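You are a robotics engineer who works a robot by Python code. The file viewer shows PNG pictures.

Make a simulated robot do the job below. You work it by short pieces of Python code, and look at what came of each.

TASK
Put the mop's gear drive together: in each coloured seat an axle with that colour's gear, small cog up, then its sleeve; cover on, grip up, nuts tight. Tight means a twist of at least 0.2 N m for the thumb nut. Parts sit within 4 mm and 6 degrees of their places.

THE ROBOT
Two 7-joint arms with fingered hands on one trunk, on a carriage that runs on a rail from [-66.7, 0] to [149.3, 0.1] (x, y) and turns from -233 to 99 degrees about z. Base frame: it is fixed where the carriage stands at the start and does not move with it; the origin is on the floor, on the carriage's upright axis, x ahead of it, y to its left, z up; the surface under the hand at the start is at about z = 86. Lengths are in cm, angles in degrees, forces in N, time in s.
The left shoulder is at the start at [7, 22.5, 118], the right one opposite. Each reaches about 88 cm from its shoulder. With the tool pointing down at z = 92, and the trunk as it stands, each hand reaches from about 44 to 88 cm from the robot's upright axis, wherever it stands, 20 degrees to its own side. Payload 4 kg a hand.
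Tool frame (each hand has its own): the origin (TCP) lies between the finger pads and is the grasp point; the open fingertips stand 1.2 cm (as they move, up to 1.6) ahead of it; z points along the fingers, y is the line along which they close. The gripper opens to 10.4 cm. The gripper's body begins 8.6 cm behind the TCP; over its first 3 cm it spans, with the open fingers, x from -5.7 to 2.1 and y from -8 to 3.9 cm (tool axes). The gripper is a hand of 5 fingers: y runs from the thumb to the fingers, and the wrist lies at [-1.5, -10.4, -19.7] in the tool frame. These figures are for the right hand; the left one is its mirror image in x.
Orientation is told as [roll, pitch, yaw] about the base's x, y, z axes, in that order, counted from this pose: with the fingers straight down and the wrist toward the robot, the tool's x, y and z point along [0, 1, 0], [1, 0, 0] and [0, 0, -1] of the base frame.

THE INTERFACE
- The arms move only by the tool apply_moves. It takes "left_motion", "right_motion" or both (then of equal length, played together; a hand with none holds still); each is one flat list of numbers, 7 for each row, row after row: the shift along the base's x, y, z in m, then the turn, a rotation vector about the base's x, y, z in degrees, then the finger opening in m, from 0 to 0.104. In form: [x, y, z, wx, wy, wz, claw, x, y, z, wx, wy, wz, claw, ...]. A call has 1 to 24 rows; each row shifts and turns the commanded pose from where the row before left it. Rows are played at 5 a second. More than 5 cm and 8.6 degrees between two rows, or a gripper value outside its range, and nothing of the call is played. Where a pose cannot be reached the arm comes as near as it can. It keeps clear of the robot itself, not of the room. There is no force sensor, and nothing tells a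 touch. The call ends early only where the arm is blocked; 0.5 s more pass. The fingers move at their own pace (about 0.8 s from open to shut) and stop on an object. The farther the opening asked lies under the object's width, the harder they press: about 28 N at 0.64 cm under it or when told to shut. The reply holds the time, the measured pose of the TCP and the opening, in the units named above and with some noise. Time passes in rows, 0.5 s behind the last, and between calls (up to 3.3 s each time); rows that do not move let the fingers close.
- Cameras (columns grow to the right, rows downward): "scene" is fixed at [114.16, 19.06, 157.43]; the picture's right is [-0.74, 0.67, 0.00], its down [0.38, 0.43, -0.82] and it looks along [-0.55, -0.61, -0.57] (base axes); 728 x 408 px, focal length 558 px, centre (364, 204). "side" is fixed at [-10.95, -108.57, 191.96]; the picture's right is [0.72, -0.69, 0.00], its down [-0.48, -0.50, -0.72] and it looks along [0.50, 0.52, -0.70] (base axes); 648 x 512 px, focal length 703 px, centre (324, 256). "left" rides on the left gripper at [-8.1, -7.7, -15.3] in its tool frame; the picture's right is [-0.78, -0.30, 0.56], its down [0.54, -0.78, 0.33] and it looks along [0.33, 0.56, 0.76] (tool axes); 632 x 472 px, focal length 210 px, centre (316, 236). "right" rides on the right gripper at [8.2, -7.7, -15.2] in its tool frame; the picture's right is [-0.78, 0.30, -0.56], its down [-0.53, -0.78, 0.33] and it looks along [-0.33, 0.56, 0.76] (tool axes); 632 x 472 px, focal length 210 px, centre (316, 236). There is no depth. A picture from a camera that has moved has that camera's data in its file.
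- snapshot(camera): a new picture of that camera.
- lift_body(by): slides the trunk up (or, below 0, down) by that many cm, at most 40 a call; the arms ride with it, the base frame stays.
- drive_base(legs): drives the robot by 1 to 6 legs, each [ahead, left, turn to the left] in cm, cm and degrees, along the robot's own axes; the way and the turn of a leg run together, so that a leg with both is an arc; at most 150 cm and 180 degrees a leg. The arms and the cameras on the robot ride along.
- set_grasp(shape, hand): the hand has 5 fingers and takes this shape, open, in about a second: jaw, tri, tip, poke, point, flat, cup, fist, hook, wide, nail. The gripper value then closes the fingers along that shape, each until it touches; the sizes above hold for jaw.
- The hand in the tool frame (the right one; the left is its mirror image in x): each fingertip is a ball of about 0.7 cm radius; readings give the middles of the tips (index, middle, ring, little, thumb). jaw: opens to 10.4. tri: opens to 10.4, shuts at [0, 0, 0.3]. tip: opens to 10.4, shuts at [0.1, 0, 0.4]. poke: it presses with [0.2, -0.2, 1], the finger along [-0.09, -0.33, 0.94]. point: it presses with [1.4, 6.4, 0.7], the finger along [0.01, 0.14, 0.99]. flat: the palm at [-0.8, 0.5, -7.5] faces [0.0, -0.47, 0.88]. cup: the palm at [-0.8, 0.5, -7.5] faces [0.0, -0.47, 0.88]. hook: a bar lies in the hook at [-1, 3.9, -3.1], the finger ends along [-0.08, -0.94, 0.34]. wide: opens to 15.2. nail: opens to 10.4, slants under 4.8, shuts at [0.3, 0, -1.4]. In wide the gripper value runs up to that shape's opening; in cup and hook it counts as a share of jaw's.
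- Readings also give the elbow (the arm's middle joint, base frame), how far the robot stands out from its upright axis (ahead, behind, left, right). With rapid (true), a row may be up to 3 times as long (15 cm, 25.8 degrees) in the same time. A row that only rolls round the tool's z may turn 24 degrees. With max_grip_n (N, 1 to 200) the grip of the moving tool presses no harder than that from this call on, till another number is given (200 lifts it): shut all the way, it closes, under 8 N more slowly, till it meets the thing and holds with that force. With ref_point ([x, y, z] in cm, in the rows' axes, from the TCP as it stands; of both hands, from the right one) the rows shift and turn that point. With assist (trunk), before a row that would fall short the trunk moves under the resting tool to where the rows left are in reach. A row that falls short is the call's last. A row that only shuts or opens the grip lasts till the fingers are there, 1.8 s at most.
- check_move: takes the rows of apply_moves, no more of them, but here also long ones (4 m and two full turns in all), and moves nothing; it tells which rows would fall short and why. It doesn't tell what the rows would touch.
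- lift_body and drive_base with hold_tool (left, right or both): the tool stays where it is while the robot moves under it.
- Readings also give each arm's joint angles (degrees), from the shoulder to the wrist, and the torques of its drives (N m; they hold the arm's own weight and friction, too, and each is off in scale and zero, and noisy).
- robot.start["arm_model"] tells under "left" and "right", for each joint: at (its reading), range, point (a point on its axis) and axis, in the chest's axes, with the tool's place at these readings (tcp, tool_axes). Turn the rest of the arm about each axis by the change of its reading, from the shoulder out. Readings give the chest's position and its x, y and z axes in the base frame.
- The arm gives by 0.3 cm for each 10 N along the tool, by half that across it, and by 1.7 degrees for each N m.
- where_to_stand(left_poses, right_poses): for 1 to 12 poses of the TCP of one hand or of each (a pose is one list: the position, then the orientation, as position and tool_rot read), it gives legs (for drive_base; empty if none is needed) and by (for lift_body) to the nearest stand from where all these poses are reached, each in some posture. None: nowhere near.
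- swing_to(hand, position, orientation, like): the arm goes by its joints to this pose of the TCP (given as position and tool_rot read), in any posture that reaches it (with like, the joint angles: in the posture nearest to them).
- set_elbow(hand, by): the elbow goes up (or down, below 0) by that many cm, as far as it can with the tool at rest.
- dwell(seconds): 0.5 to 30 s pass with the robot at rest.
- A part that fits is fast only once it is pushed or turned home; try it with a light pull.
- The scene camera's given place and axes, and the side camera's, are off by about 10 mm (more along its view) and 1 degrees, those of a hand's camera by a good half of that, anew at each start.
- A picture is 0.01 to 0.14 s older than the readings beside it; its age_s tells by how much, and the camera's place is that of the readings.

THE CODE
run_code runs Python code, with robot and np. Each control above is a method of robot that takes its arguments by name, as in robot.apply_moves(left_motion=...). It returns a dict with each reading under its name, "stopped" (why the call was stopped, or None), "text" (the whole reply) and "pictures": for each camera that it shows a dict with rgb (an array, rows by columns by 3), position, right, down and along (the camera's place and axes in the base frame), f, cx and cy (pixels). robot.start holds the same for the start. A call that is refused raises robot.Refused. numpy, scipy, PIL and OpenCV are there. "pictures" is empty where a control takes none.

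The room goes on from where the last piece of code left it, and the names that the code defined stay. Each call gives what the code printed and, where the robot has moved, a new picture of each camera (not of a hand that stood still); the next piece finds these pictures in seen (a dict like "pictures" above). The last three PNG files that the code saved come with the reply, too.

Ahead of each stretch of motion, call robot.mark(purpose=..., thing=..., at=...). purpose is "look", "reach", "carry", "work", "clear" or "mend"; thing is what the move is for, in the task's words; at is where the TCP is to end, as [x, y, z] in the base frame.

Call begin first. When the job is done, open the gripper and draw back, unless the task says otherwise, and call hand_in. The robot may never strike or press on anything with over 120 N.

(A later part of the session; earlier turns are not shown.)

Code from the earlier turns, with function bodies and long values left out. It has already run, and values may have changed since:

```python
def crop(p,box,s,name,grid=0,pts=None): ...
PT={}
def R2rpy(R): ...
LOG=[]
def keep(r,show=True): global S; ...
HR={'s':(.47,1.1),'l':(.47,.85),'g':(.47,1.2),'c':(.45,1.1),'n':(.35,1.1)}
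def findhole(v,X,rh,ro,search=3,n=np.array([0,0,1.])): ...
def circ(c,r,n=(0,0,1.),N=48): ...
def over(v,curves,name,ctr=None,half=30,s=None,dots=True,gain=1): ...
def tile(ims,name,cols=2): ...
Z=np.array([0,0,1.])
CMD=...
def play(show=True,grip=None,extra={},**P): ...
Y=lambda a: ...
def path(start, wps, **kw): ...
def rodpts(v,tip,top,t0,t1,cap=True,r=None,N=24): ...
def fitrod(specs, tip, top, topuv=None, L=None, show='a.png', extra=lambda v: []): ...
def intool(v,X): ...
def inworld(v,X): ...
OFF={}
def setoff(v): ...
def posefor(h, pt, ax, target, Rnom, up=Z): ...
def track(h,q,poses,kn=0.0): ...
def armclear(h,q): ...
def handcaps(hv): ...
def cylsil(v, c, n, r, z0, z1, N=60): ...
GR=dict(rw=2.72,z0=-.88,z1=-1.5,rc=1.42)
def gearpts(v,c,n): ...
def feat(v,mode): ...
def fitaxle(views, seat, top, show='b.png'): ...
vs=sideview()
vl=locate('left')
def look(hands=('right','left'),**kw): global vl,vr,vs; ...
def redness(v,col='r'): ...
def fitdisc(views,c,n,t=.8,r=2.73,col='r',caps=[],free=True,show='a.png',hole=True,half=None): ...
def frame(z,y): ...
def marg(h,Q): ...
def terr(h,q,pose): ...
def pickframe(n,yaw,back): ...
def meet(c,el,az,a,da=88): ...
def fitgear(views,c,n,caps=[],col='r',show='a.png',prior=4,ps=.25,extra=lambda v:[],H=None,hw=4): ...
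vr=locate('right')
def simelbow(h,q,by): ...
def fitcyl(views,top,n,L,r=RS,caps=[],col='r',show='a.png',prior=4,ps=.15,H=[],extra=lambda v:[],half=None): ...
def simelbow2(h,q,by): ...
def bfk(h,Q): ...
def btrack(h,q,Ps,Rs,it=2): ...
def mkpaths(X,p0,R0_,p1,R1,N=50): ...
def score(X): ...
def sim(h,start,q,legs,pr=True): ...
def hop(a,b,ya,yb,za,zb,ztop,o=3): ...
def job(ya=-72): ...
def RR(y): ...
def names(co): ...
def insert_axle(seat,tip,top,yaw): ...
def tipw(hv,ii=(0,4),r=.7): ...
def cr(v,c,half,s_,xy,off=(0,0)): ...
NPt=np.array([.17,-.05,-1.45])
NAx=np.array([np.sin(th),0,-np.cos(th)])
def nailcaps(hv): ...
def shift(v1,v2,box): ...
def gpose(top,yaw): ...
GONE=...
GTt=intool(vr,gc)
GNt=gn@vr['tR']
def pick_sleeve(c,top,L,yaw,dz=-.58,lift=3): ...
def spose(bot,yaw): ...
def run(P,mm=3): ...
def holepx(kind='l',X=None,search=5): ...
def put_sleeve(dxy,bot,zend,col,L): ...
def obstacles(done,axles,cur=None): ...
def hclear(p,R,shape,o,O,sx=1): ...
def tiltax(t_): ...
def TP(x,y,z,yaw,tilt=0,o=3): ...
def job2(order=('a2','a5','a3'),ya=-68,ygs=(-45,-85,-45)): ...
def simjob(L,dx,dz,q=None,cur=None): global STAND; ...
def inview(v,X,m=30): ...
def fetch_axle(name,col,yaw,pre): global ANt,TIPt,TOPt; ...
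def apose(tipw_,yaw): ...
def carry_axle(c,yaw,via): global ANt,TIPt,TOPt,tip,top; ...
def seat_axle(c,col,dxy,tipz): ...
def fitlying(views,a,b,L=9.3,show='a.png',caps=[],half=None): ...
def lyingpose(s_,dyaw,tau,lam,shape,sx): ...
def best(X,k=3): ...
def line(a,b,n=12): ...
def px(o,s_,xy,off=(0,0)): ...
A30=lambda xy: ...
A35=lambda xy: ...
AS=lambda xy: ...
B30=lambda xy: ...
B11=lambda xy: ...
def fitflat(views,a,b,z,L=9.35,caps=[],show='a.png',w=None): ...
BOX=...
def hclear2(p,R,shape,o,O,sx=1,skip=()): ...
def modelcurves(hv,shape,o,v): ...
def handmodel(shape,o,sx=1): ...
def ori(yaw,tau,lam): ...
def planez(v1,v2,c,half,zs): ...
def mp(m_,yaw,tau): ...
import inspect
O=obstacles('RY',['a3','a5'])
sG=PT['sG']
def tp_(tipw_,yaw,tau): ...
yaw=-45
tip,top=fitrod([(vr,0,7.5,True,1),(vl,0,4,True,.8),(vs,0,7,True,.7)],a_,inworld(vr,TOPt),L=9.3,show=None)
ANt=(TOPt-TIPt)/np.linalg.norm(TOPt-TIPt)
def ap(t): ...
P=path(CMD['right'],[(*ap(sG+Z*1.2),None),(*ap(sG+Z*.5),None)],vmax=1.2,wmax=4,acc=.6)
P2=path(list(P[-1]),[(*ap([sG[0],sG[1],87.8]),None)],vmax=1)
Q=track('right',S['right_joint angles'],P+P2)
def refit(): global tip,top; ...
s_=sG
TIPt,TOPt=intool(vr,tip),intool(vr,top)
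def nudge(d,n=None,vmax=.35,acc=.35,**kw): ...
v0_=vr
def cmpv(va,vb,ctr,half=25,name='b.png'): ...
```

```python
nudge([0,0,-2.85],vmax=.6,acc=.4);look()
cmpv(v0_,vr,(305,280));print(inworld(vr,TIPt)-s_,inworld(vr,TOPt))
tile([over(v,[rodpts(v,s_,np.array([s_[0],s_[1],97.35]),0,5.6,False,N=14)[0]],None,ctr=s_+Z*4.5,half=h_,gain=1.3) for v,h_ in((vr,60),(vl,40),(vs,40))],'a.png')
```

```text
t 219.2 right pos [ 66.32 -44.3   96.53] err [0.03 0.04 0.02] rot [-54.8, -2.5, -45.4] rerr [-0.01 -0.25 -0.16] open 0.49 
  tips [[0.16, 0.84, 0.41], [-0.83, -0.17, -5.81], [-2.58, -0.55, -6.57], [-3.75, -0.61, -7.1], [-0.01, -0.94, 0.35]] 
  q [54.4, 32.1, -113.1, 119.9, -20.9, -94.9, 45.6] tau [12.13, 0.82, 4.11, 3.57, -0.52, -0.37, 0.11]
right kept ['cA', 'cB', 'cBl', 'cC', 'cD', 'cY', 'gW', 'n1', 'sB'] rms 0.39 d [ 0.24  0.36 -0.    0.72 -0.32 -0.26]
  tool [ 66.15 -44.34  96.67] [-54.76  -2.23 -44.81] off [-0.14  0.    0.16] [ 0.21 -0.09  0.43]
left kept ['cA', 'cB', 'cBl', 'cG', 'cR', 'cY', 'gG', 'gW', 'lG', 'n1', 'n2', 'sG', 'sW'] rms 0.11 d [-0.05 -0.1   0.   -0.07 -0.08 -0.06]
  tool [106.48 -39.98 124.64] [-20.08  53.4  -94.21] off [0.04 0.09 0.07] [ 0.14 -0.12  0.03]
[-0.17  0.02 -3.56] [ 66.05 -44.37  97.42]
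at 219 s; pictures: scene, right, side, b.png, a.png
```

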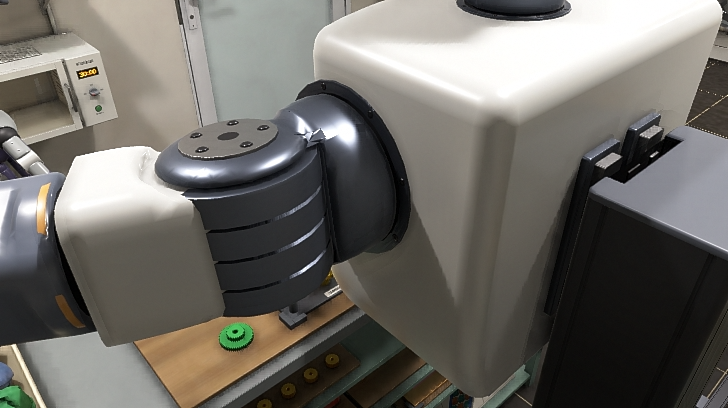

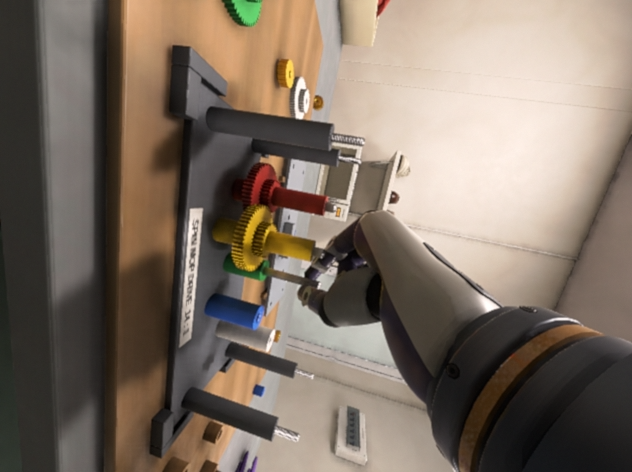

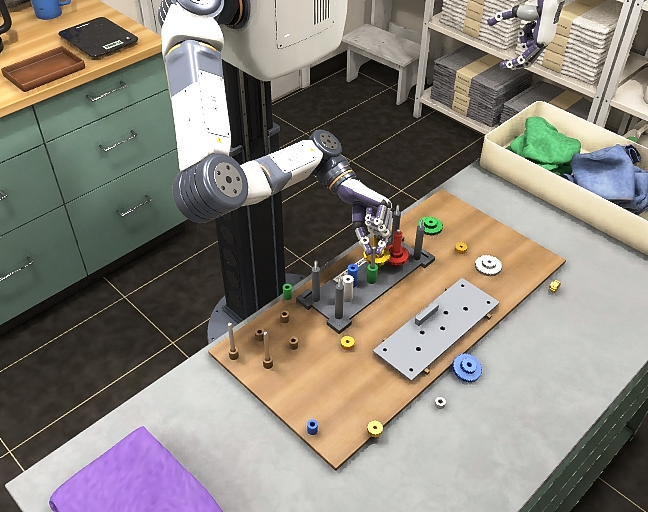

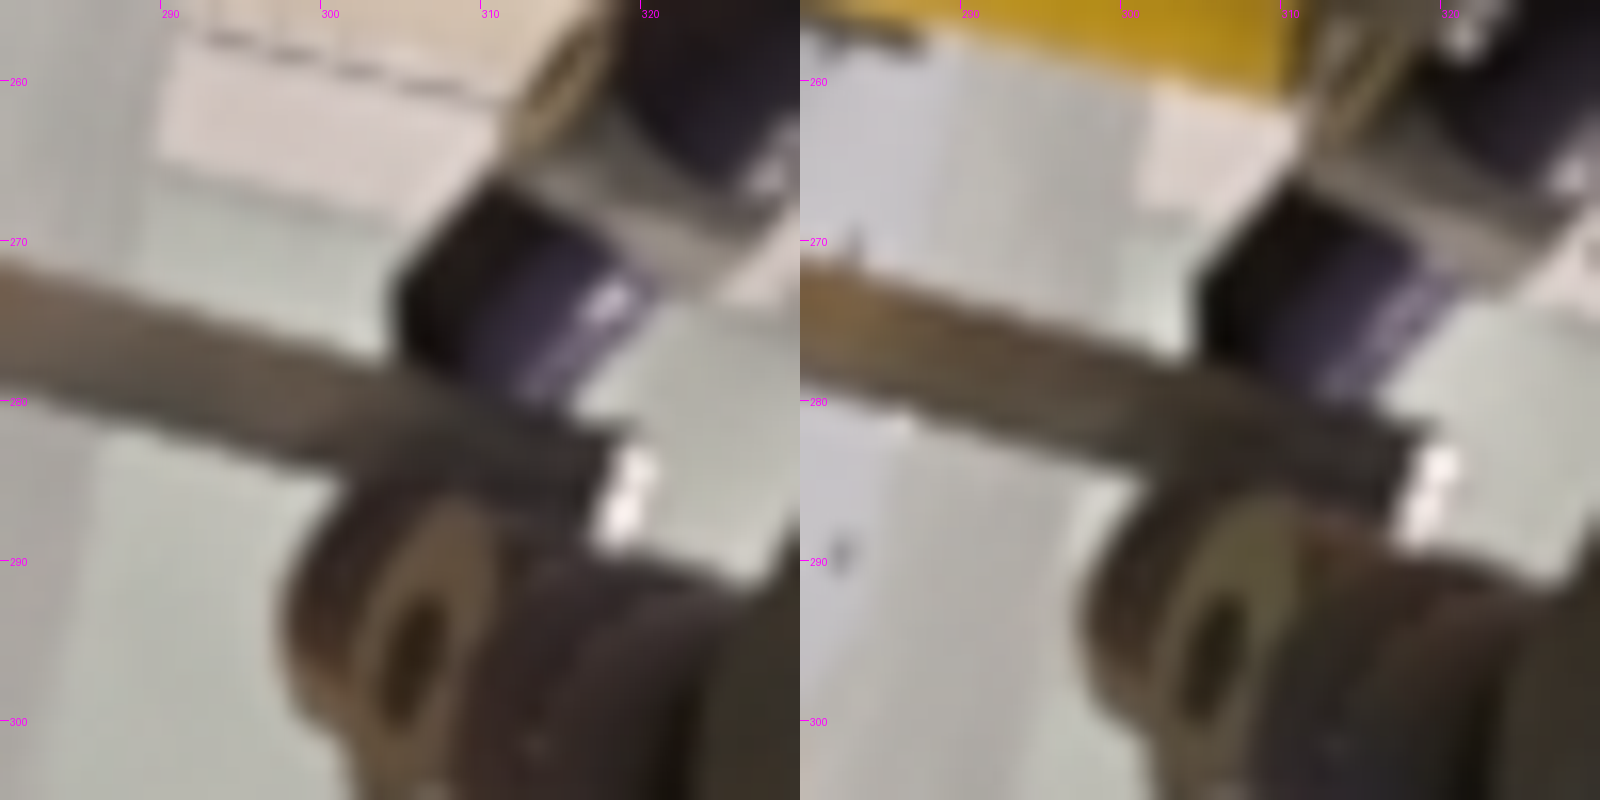

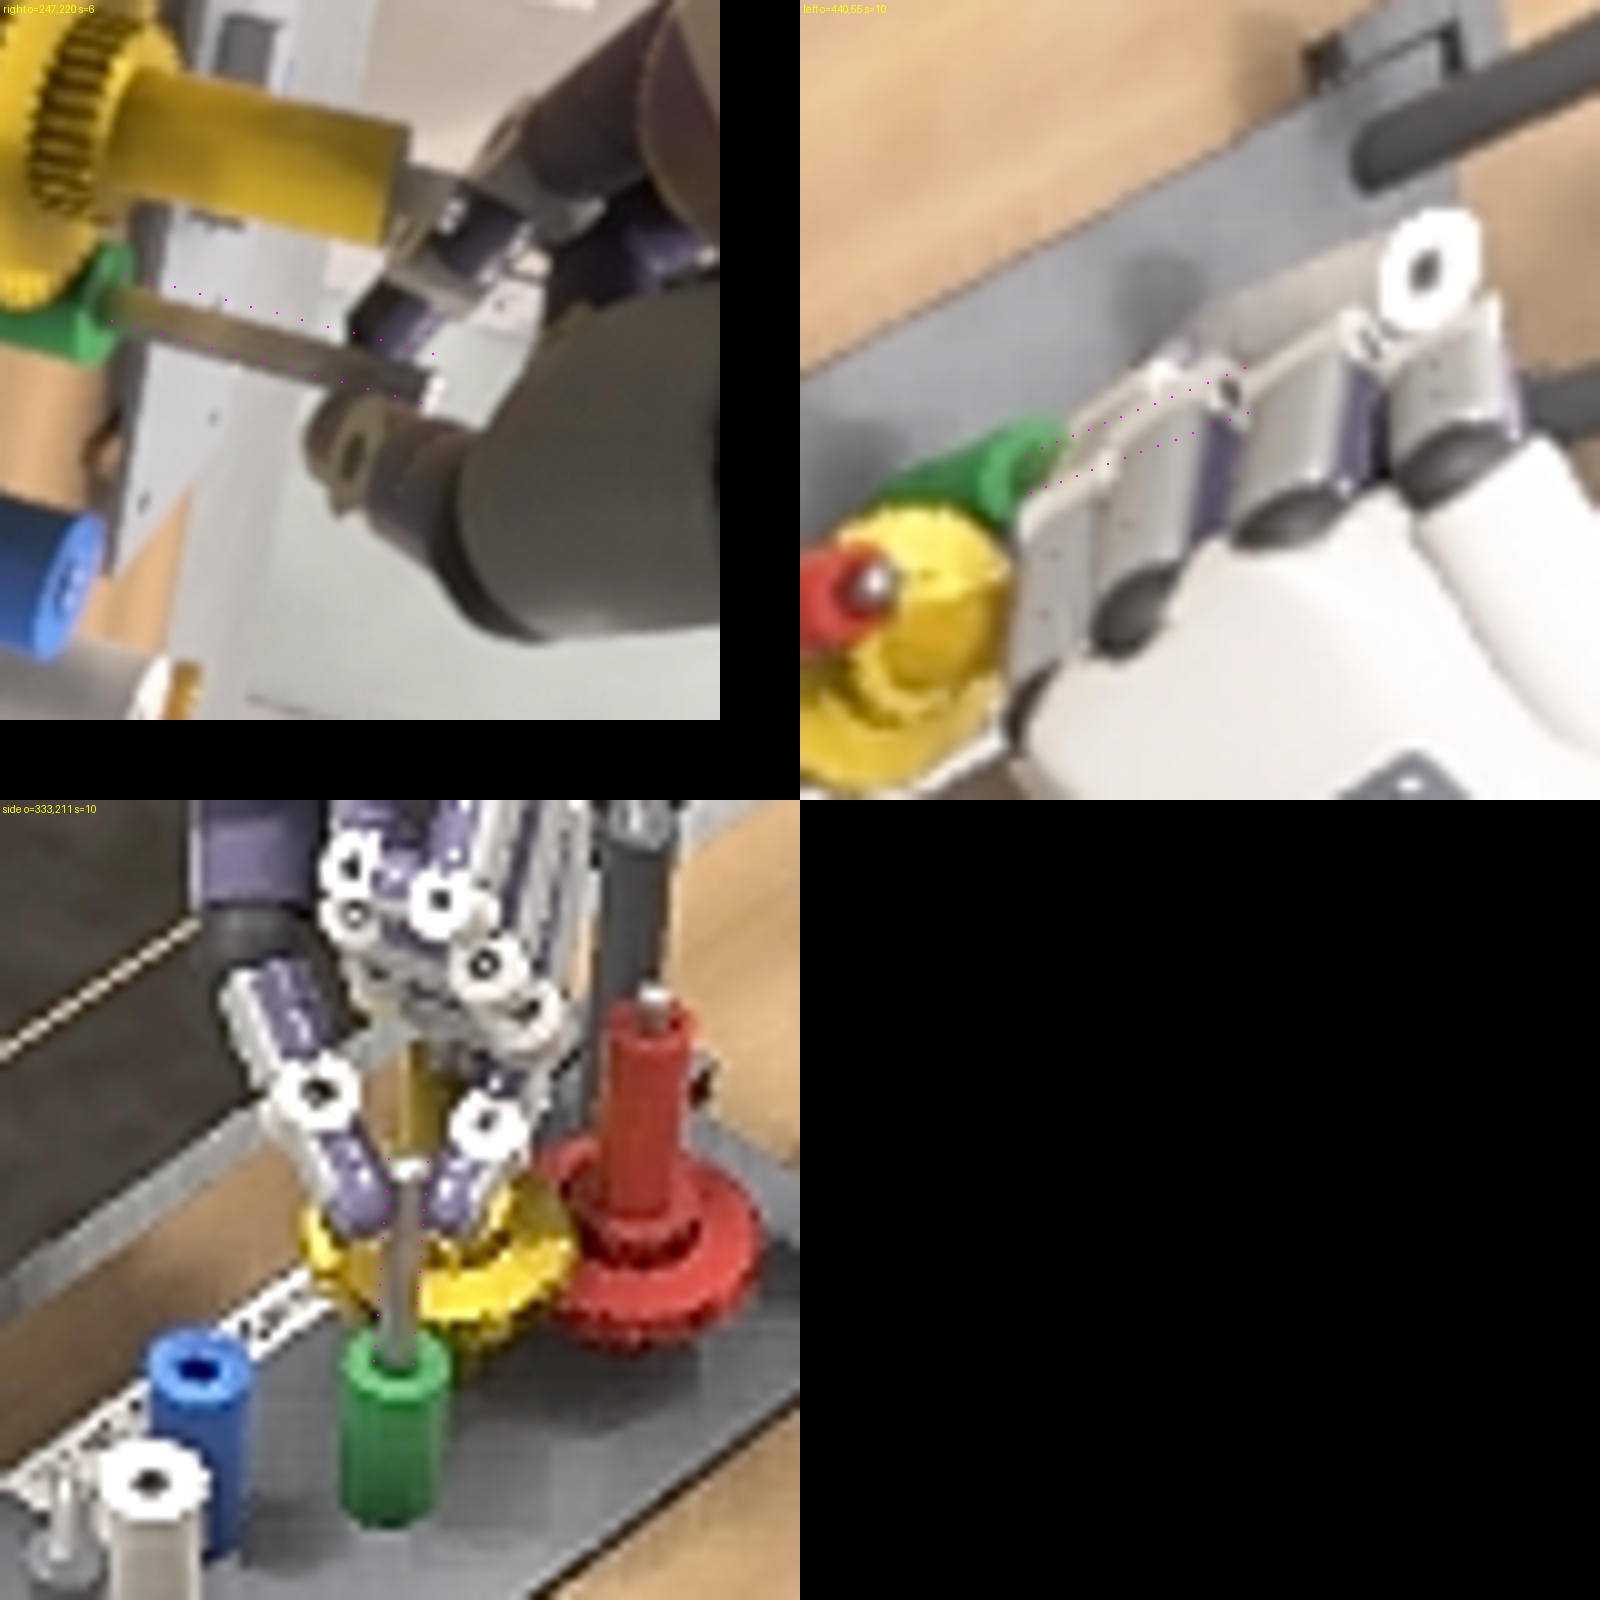

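```python
import types
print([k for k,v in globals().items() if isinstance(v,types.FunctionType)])
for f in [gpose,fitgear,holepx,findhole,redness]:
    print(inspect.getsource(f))
print(HR,GR,BOX)
# how the yellow gear was taken: the log of commands
for i,l in enumerate(LOG):
    if 'cmd' in l and l.get('right_shape')=='nail': print(i,l['time_s'],np.round(l['cmd']['right'][0],2),np.round(R2rpy(l['cmd']['right'][1]),1),l['cmd']['right'][2],l['right_opening'],l['right_fingertips'][0],l['right_fingertips'][4])
```

```text
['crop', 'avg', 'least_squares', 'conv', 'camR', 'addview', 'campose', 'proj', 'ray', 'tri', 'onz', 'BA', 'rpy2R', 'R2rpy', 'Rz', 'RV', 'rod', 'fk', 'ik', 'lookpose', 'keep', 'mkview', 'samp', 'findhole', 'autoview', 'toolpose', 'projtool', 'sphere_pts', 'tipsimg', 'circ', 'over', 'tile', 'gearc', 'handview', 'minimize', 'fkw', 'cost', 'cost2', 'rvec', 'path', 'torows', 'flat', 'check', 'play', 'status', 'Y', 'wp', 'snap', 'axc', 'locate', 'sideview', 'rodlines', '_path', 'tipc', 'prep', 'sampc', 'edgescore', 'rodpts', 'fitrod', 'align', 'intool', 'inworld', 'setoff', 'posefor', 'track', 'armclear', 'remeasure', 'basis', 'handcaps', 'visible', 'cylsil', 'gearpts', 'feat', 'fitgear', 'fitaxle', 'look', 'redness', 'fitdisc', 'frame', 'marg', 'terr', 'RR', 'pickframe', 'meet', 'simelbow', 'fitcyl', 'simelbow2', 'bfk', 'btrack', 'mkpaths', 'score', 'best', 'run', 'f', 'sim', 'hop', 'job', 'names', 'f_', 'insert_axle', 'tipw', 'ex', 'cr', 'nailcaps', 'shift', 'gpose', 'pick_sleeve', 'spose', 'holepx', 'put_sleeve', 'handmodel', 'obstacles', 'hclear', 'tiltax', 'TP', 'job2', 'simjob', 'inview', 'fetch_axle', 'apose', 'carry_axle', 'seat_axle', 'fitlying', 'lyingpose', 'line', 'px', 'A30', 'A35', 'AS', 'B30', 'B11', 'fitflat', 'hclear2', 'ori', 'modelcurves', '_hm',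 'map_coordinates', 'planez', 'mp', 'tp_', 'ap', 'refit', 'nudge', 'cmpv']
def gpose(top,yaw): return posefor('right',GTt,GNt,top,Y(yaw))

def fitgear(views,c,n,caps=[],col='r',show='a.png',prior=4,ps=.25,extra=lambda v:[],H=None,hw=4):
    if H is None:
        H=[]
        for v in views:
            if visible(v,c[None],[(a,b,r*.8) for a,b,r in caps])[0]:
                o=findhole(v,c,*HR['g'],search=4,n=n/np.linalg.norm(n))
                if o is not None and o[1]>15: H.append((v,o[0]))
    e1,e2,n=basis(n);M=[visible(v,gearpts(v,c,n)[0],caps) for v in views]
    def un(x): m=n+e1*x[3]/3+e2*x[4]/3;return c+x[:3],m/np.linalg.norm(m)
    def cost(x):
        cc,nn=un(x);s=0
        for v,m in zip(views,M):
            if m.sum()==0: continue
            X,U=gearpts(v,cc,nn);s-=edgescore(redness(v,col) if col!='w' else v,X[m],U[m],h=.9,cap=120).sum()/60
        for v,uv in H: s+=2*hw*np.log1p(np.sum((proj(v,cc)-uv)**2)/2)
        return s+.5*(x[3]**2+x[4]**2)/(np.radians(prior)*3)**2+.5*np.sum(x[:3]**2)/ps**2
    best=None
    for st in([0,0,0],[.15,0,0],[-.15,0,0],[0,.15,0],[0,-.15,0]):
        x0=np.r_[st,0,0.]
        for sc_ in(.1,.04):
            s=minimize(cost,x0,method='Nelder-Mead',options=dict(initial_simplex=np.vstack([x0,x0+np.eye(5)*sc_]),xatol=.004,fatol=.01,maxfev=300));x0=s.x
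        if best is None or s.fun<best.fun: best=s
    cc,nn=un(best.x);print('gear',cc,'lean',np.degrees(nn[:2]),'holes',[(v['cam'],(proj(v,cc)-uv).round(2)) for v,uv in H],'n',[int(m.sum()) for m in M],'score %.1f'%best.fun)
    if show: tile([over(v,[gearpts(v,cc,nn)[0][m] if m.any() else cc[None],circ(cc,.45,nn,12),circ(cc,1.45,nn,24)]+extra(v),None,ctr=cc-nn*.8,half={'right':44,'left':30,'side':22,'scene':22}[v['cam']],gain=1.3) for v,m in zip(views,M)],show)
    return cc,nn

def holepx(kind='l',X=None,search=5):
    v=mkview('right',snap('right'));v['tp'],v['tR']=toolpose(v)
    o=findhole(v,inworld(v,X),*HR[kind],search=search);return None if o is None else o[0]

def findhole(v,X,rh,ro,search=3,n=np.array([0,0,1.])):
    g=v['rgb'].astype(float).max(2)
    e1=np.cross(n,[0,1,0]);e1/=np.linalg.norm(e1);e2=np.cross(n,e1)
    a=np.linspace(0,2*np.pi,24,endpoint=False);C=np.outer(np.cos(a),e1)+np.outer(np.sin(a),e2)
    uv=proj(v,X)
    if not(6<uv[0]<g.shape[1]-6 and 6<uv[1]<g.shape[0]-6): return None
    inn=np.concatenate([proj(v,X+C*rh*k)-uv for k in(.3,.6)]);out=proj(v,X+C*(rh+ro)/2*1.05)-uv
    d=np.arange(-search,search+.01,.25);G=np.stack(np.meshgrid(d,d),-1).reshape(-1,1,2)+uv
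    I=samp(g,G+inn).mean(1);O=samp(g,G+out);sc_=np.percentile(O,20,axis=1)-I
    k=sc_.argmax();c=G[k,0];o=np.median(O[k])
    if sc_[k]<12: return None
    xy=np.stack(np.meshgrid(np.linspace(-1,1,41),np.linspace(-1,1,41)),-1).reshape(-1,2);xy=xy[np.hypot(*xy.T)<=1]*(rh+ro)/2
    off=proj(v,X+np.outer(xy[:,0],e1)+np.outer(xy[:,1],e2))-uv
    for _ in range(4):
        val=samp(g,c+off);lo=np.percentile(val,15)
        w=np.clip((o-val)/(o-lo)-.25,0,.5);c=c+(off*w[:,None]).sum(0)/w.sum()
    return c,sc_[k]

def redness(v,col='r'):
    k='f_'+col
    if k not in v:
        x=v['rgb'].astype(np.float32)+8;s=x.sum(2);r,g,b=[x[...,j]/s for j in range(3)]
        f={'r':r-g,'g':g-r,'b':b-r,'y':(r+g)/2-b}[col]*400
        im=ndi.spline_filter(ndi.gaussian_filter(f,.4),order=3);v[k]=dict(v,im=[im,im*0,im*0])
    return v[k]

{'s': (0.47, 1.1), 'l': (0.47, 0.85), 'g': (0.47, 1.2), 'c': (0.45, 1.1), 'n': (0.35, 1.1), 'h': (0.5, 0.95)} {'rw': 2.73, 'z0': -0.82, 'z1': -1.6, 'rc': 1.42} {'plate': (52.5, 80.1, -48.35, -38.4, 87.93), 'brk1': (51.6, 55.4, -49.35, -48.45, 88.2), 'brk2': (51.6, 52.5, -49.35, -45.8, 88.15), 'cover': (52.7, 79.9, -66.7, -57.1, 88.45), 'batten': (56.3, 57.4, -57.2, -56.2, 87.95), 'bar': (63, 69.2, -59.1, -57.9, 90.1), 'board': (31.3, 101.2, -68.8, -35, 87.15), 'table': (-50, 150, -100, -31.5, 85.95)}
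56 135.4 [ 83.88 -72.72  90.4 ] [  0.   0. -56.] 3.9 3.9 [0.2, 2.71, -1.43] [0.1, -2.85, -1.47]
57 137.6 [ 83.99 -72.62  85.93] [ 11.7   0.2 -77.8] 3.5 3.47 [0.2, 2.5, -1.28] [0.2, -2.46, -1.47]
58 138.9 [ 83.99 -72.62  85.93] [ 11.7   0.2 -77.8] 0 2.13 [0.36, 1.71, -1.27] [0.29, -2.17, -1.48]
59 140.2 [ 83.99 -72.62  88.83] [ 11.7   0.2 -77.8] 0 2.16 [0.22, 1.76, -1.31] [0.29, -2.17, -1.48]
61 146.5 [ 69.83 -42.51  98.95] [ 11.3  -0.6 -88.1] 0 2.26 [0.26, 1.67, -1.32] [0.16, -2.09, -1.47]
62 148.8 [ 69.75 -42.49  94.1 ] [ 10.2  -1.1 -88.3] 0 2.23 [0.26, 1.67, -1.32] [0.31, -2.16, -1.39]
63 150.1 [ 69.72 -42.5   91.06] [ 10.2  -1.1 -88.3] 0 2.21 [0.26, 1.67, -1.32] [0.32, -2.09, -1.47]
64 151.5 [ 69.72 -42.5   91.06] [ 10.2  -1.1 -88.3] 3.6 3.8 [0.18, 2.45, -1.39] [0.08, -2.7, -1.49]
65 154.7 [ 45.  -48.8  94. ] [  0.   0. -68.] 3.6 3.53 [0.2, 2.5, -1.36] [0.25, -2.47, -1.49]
at 219 s; pictures: none, as the robot has not moved
```

```python
GONE.add('sG');O=obstacles('RY',['a3','a5']);pc,Rc=CMD['right'][:2]
print([ (o,hclear2(pc,Rc,'nail',o,O)[:2]) for o in(4.8,6,8,10.4)],[ (o,hclear2(pc,Rc,'tip',o,O)[:2]) for o in(1,2,3,4)])
O=obstacles('RY',['a3','a5'],'G');gG=PT['gG'];OFF['right']=(np.array([.04,0,-.06]),np.eye(3))
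def gpick(g,yaw,dz=-.33,n=Z): return posefor('right',NPt,NAx,g+n*dz,Y(yaw),up=n)
for yg in(-30,-45,-60,-75,-88):
    pg,Rg=gpick(gG,yg)
    P=path(CMD['right'],[(pc+Z*4.5,Rc,None),(np.array([74,-44,103.5]),ori((yg-45)/2,-25,0),3.5),(np.array([86.5,-42.5,102]),Rg,None),(pg+Z*4,Rg,None),(pg,Rg,None)],vmax=4)
    P2=path(list(P[-1]),[(np.array([pg[0],pg[1],101]),Rg,None),(*gpose([74,-43,103],-80),None),(*gpose([66.3,-44.4,100.3],-88),None),(*gpose([66.3,-44.4,93.35],-88),None)])
    Q=track('right',S['right_joint angles'],P+P2)
    print(yg,len(P),Q[len(P)-1].round(),Q[-1].round(),'marg %.1f %.1f'%(marg('right',Q[:len(P)]),marg('right',Q[len(P):])),'arm %.1f'%min(armclear('right',q)[0] for q in Q),min(hclear2(p,R,'nail',3.5,O,skip=(0,18)) for p,R,o in P[3:-1]),hclear(*P[-1][:2],'nail',3.5,O),hclear(*P2[-1][:2],'nail',3.5,{k:v for k,v in O.items() if k[1]!='G'}))
```

```text
[(4.8, (1.02, 'xR')), (6, (0.93, 'xR')), (8, (0.8, 'xR')), (10.4, (0.68, 'xR'))] [(1, (0.93, 'xY')), (2, (1.05, 'xY')), (3, (1.16, 'xY')), (4, (1.08, 'xR'))]
-30 17 [ 51.  18. -94.  87.  52. -35.  21.] [ 38.  48. -80. 117.   9. -60.  85.] marg 14.1 16.8 arm -1.6 (0.3, 'pNLs', [-1.5, -6.5, -14.5]) (-0.32, 'pNLs', [-1.5, -6.5, -14.5]) (1.06, 'wY', [0.2, -2.6, -1.5])
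-45 17 [ 43.  19. -87.  92.  30. -43.  43.] [ 34.  48. -75. 117.   9. -61.  82.] marg 15.0 16.8 arm -2.0 (-0.15, 'pNLs', [-1.5, -6.5, -14.5]) (-0.84, 'pNLs', [-1.5, -6.5, -14.5]) (1.06, 'wY', [0.2, -2.6, -1.5])
-60 17 [ 37.  17. -83.  95.  15. -53.  61.] [ 31.  47. -72. 117.   9. -61.  79.] marg 15.9 16.8 arm -1.0 (0.55, 'pNLs', [-1.5, -6.5, -14.5]) (-0.04, 'pNLs', [-1.5, -6.5, -14.5]) (1.06, 'wY', [0.2, -2.6, -1.5])
-75 17 [ 33.  15. -81.  96.   4. -63.  76.] [ 29.  47. -69. 117.   9. -61.  78.] marg 16.1 16.8 arm 0.7 (1.51, 'board', [0.2, 2.8, -1.5]) (1.59, 'pNLs', [-1.5, -6.5, -14.5]) (1.06, 'wY', [0.2, -2.6, -1.5])
-88 18 [ 31.  11. -81.  95.  -3. -72.  87.] [ 27.  46. -68. 117.   9. -61.  77.] marg 10.9 16.8 arm 2.5 (1.5, 'board', [0.2, 2.8, -1.5]) (2.04, 'pNL', [-3.7, -1.2, -10.8]) (1.06, 'wY', [0.2, -2.6, -1.5])
at 219 s; pictures: none, as the robot has not moved
```

```python
yg=-86;pg,Rg=gpick(gG,yg)
robot.mark(purpose='clear',thing='axle in the green seat',at=list(pc+Z*4))
play(right=[(pc,Rc,2.6)],show=False)
robot.mark(purpose='reach',thing='green gear',at=list(pg))
P=path(CMD['right'],[(pc+Z*4.5,Rc,None),(np.array([74,-44,103.5]),ori((yg-45)/2,-25,0),None),(np.array([86.5,-42.5,102]),Rg,None),(pg+Z*5,Rg,None)],vmax=4)
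if run(P):
    r=keep(robot.set_grasp(shape='nail',hand='right'),False);CMD['right'][2]=10.4;look()
    a_=fitaxle([vl,vs],sG,np.array([sG[0],sG[1],97.3]),show='b.png')
    c_,n_=fitgear([vr,vl],gG,Z,caps=handcaps(vr),col='g',prior=1.5)
```

```text
17 [ 33.  12. -79. 102.   1. -78.  83.] marg 11.8 j2 33 clear 5.2 every row is in reach
t 225.1 right pos [ 88.51 -41.99  92.  ] err [-0.01 -0.06 -0.03] rot [12.5, 0.0, -86.0] rerr [ 0.03 -0.5  -0.  ] open 2.57 
  tips [[-0.01, 2.05, 0.34], [-0.93, -0.38, -4.78], [-2.55, -0.73, -5.46], [-3.63, -0.87, -6.16], [-0.03, -2.13, 0.24]] 
  q [33.5, 12.5, -78.6, 102.7, 1.4, -77.8, 83.0] tau [12.77, -5.08, 4.16, 5.16, -0.23, 0.35, 0.04]
right kept ['cA', 'cC', 'cD', 'cG', 'cR', 'cW', 'cY', 'gG', 'gW', 'lW'] rms 0.09 d [-0.06 -0.02 -0.04  0.09 -0.07 -0.13]
  tool [ 88.43 -41.99  92.  ] [ 12.17  -0.04 -85.92] off [-0.09 -0.06 -0.04] [-0.03 -0.18  0.08]
left kept ['cA', 'cB', 'cBl', 'cG', 'cR', 'cY', 'gG', 'gW', 'lG', 'n1', 'n2', 'sB', 'sW'] rms 0.10 d [-0.05 -0.09 -0.   -0.06 -0.07 -0.06]
  tool [106.48 -39.97 124.66] [-20.09  53.38 -94.21] off [0.04 0.1  0.09] [ 0.12 -0.11  0.04]
axle top [ 66.28 -44.35  97.41] from seat [-0.02  0.04  5.73]
gear [ 88.41 -41.88  88.81] lean [1.   0.32] holes [('right', array([0.21, 0.09])), ('left', array([0.08, 0.08]))] n [60, 56] score -119.2
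at 228 s; pictures: scene, right, side, b.png, a.png
```

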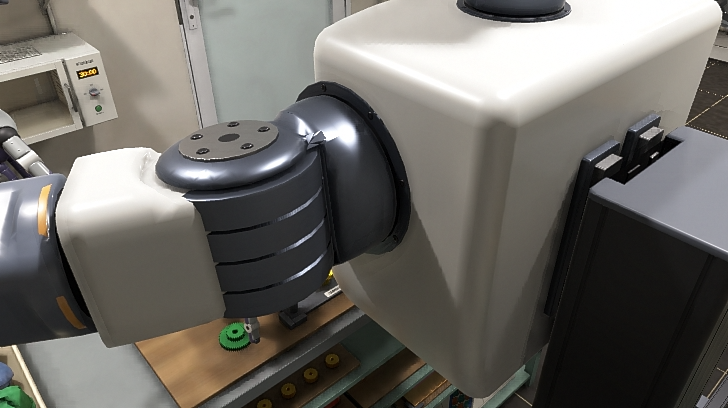

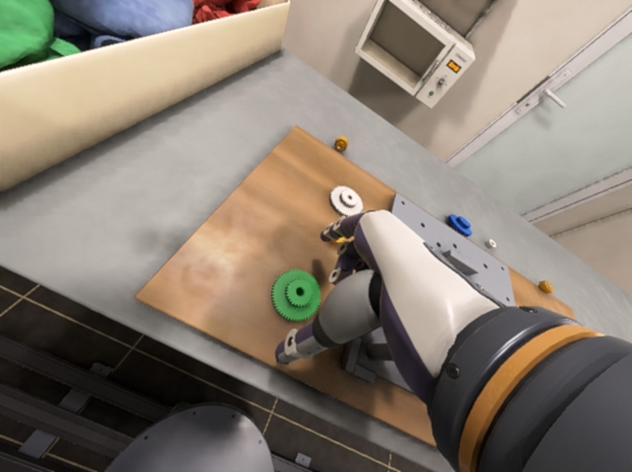

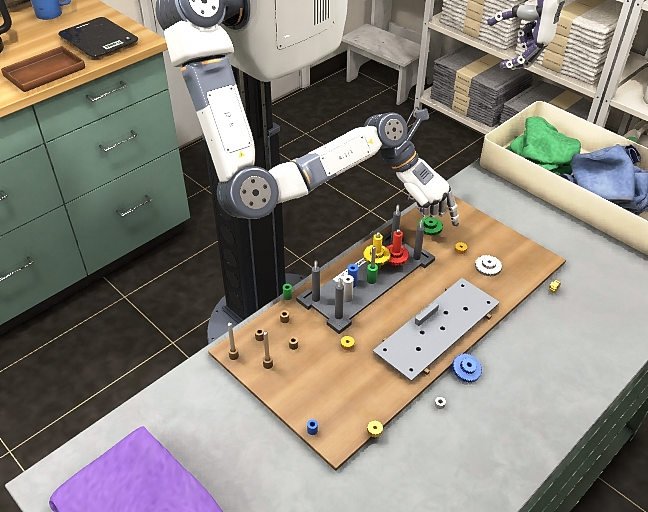

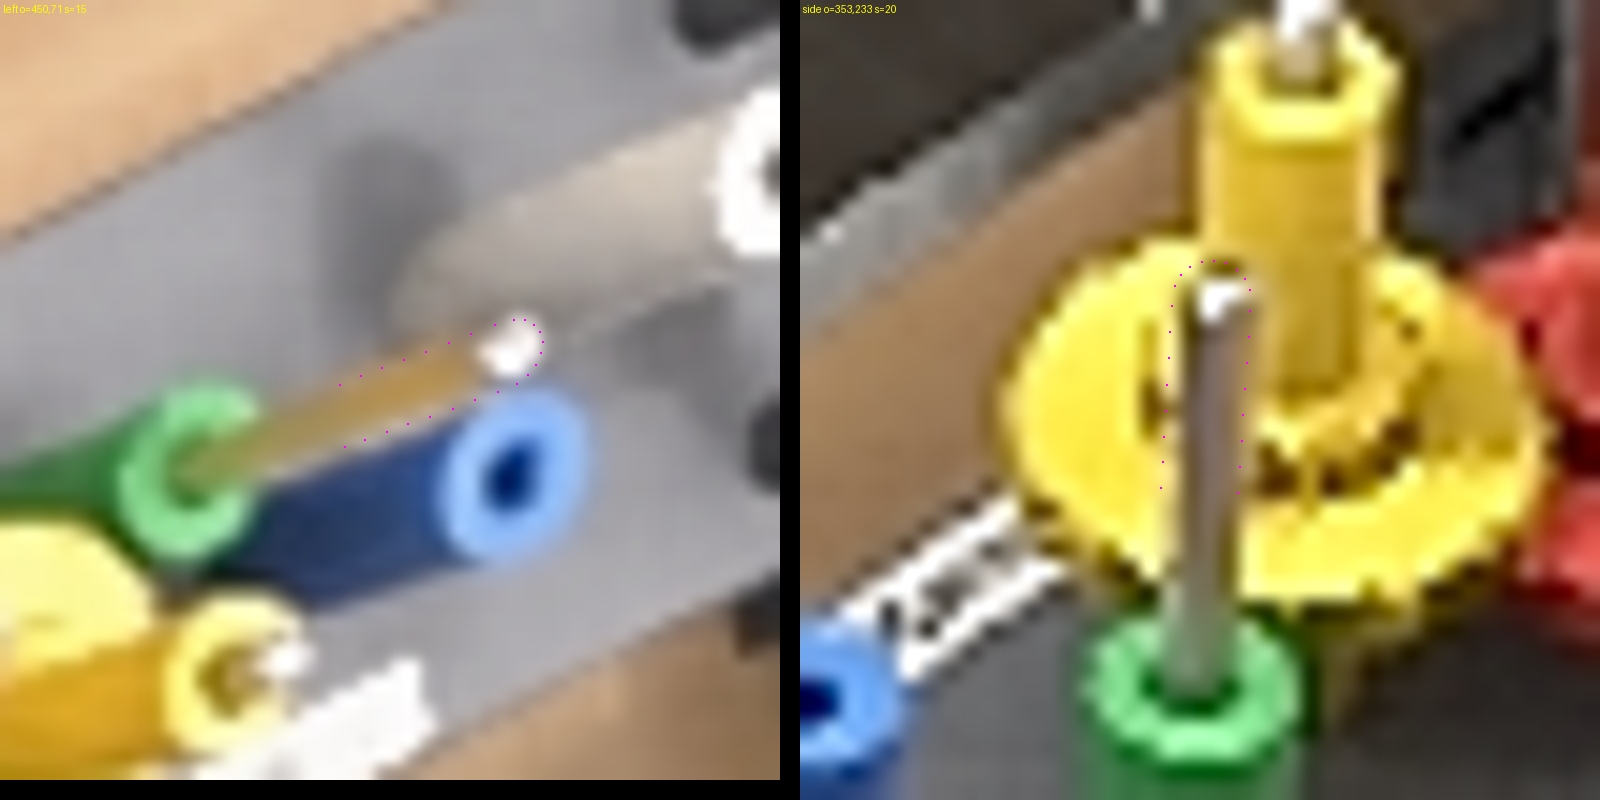

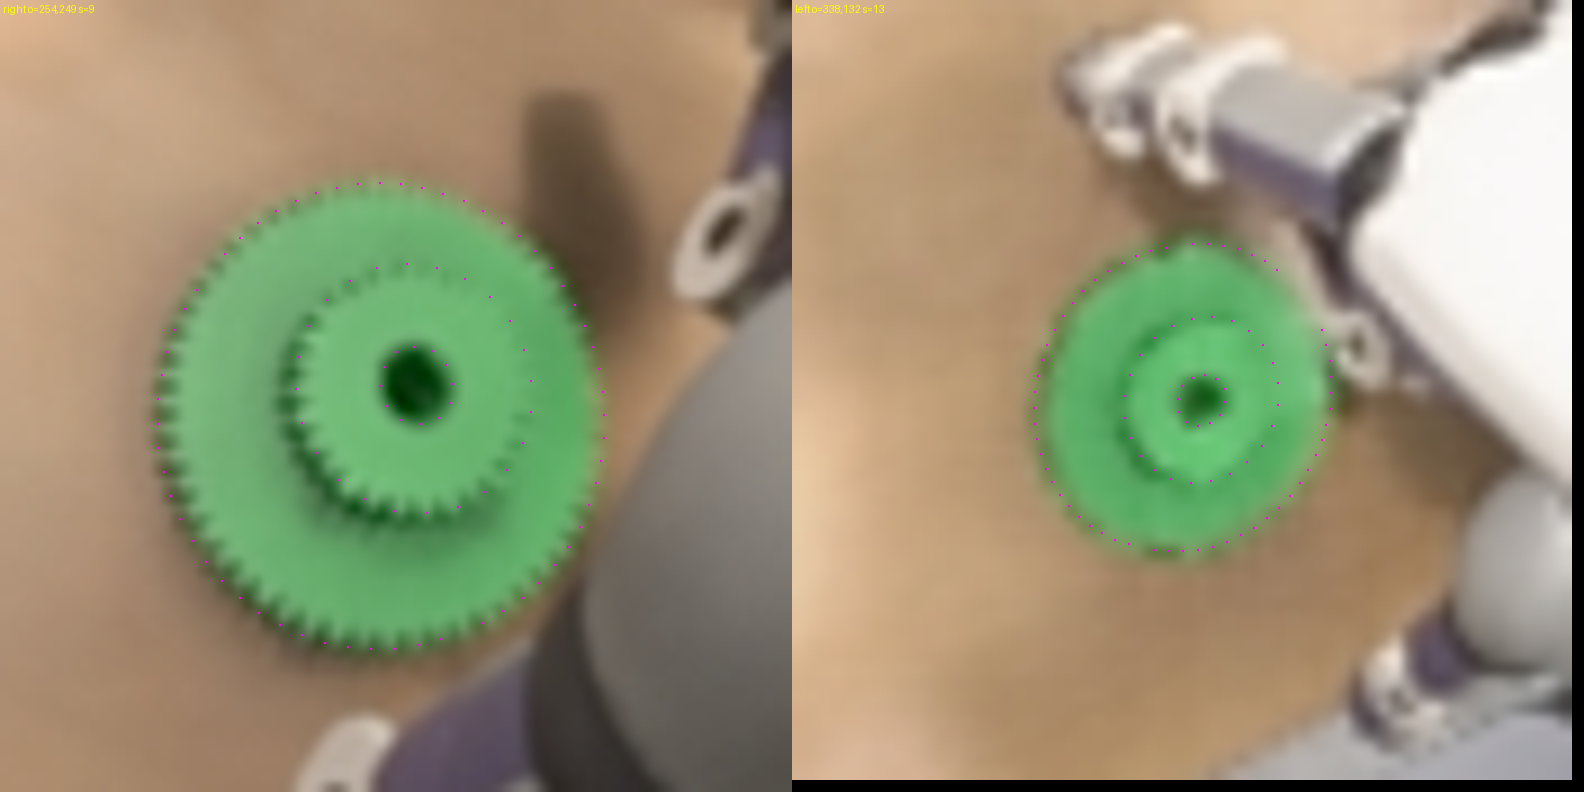

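```python
PT['xG']=a_.copy()
def pick_gear(c,g,yg,n=Z,dz=-.33,lift=2.9):
    global GTt,GNt
    setoff(vr);OFF['right']=(OFF['right'][0]*[1,1,0]+[0,0,-.06],OFF['right'][1])
    pg,Rg=gpick(g,yg,dz,n);print(pg)
    P=path(CMD['right'],[(pg+n*2.5,Rg,3.5),(pg,Rg,3.5)],vmax=1.1,acc=.6)
    play(right=P)
    return pg,Rg
pg,Rg=pick_gear('green',np.array([88.41,-41.88,88.77]),yg)
look();T_=np.array(S['right_fingertips']);print(inworld(vr,T_[[0,4]]),inworld(vr,T_[[0,4]]).mean(0)-gG)
tile([over(v,[circ(gG,1.45,N=20)]+[inworld(vr,T_[[0,4]])],None,ctr=gG,half=h_,gain=1.3) for v,h_ in((vr,50),(vl,33))],'a.png')
```

```text
[ 88.64 -41.86  87.05]
t 231.6 right pos [ 88.62 -41.84  87.16] err [-0.02  0.02  0.11] rot [12.5, 0.0, -86.0] rerr [ 0.01 -0.67  0.08] open 3.5 
  tips [[0.21, 2.34, -1.43], [-0.93, -0.38, -4.78], [-2.44, -0.72, -5.62], [-3.59, -0.84, -6.21], [0.14, -2.47, -1.57]] 
  q [31.1, 11.7, -80.6, 95.3, -2.0, -70.7, 85.2] tau [11.68, -3.6, 3.04, 4.49, -0.18, 0.01, 0.08]
right kept ['cA', 'cB', 'cC', 'cD', 'cG', 'cR', 'cY', 'gW', 'lW'] rms 0.14 d [ 0.14  0.01 -0.03  0.1   0.07  0.03]
  tool [ 88.64 -41.8   87.2 ] [ 12.23  -0.01 -85.87] off [0.   0.06 0.16] [-0.02 -0.41  0.22]
left kept ['cA', 'cB', 'cBl', 'cG', 'cR', 'cY', 'gW', 'lG', 'n1', 'n2', 'sB', 'sW'] rms 0.11 d [-0.04 -0.1   0.03 -0.08 -0.04 -0.1 ]
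  tool [106.44 -39.91 124.65] [-20.09  53.37 -94.16] off [-0.01  0.15  0.08] [ 0.12 -0.11  0.08]
[[ 88.71 -44.14  88.65]
 [ 88.27 -39.35  88.77]] [ 0.07  0.15 -0.05]
at 232 s; pictures: scene, right, side, a.png
```

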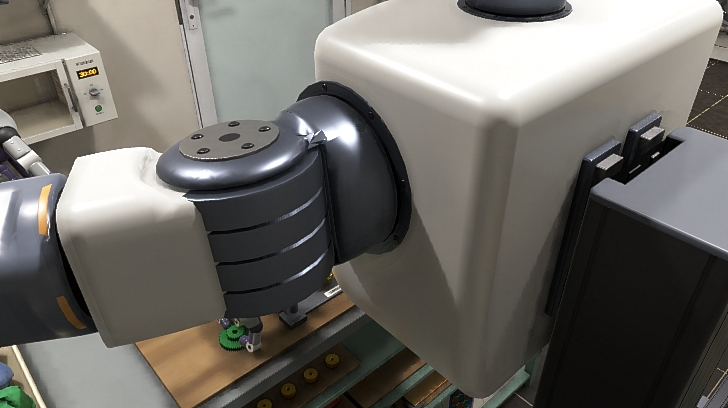

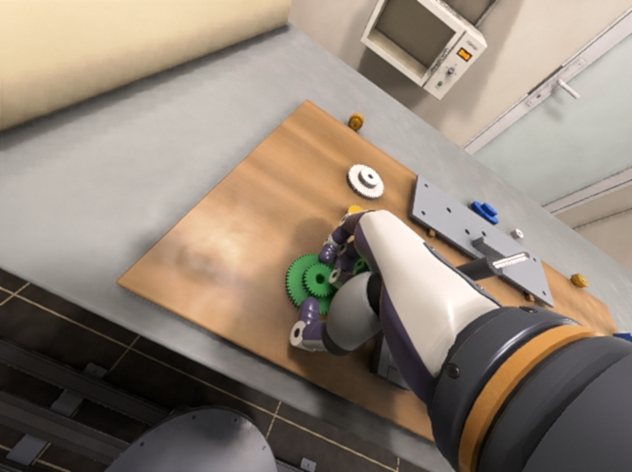

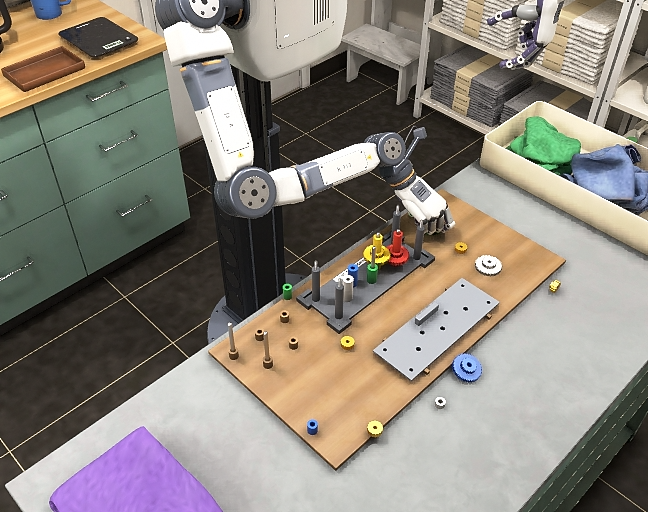

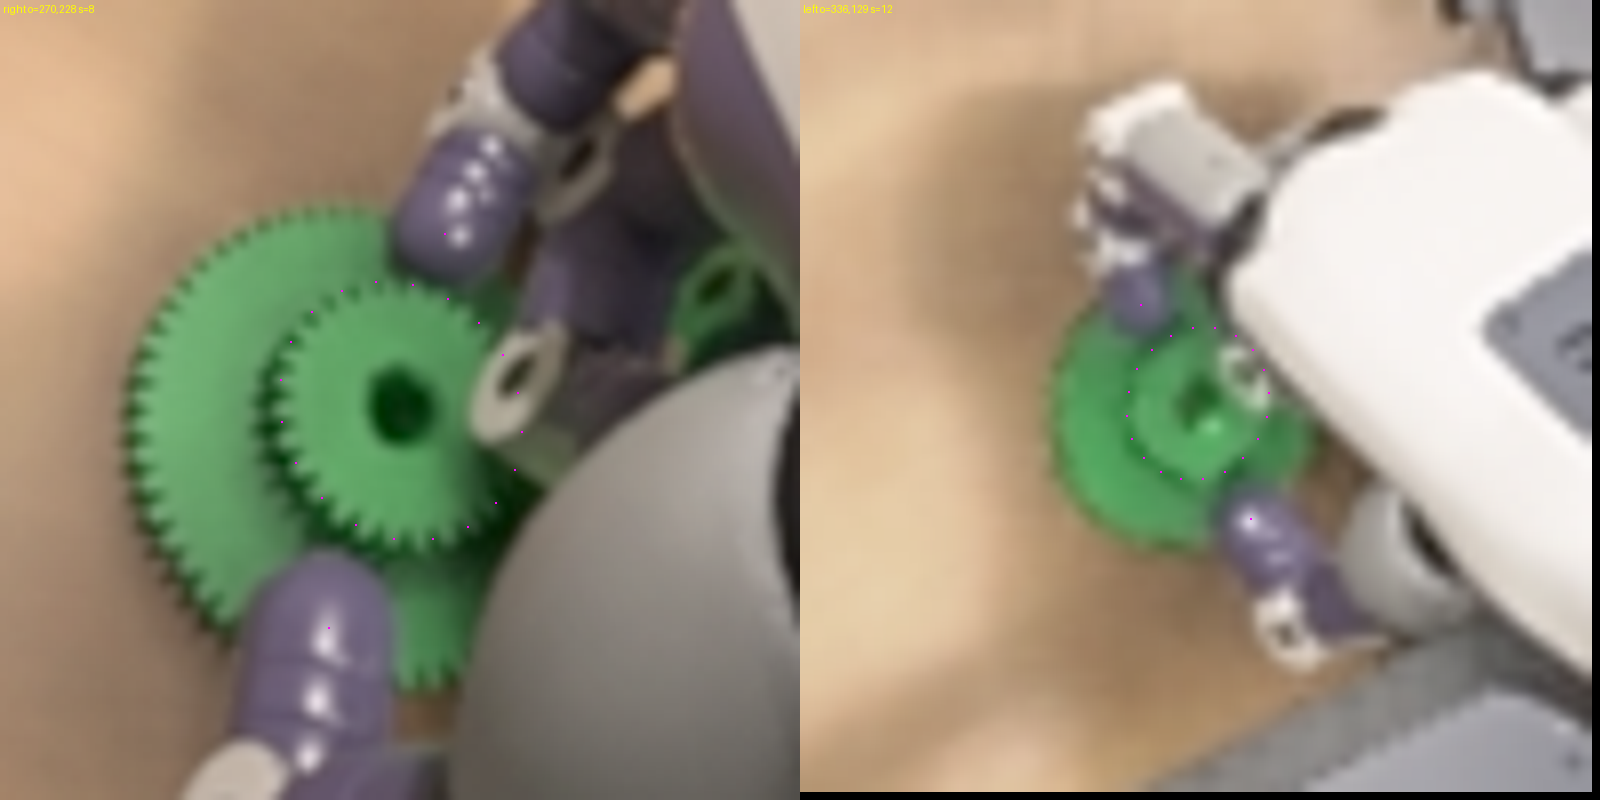

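```python
def lift_gear(c,pg,Rg,n=Z,lift=2.9):
    global GTt,GNt
    play(right=[(pg,Rg,0)],grip=5)
    s_=PT['s'+c[0].upper()];robot.mark(purpose='carry',thing=c+' gear',at=[s_[0],s_[1],s_[2]+.2])
    play(right=path(CMD['right'],[(pg+n*lift,Rg,None)],vmax=.8,acc=.8));GONE.add('g'+c[0].upper());look()
    g0=inworld(vr,[.3,-.12,-1.44]);V=[v for v in(vr,vl,vs) if inview(v,g0)]
    c_,n_=fitgear(V,g0,vr['tR']@np.array([.2,0,-.98]),caps=nailcaps(vr),col=c[0])
    GTt,GNt=intool(vr,c_),n_@vr['tR'];print(GTt,GNt)
lift_gear('green',pg,Rg)
```

```text
t 232.4 right pos [ 88.58 -41.97  87.36] err [-0.06 -0.11  0.31] rot [12.6, 0.0, -86.0] rerr [ 0.01 -0.77  0.08] open 2.61 
  tips [[0.3, 1.81, -1.43], [-0.93, -0.38, -4.78], [-2.41, -0.73, -5.55], [-3.6, -0.84, -6.09], [0.3, -2.11, -1.46]] 
  q [31.2, 11.8, -80.5, 95.3, -1.9, -70.6, 85.1] tau [10.04, -2.5, 1.92, 3.87, -0.12, 0.03, 0.02]
t 233.8 right pos [ 88.69 -42.07  89.95] err [ 0.05 -0.21  0.  ] rot [12.5, 0.0, -86.0] rerr [ 0.01 -0.67  0.08] open 2.32 
  tips [[0.23, 1.76, -1.29], [-0.96, -0.41, -5.39], [-2.43, -0.61, -6.1], [-3.6, -0.77, -6.74], [0.21, -2.0, -1.45]] 
  q [32.0, 12.0, -79.2, 99.5, -0.4, -74.7, 83.5] tau [12.86, -5.02, 3.98, 5.37, -0.21, 0.27, 0.06]
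right kept ['cA', 'cB', 'cC', 'cD', 'cG', 'cR', 'cW', 'cY', 'gW', 'lW'] rms 0.21 d [-0.01  0.05  0.04  0.1  -0.02 -0.02]
  tool [ 88.6  -41.86  89.9 ] [ 12.21   0.02 -85.85] off [-0.04  0.01 -0.04] [ 0.01 -0.38  0.23]
left kept ['cA', 'cB', 'cBl', 'cG', 'cR', 'cY', 'gW', 'lG', 'n1', 'n2', 'sB', 'sW'] rms 0.11 d [-0.06 -0.1   0.03 -0.07 -0.03 -0.07]
  tool [106.48 -39.97 124.65] [-20.14  53.39 -94.23] off [0.03 0.1  0.07] [ 0.14 -0.09  0.06]
gear [ 88.38 -41.84  91.4 ] lean [ 0.44 -0.86] holes [('right', array([0.04, 0.01])), ('left', array([ 0.08, -0.04]))] n [29, 32, 2] score -57.2
[ 0.1  -0.03 -1.5 ] [ 0.22  0.02 -0.98]
at 234 s; pictures: scene, right, side, a.png
```

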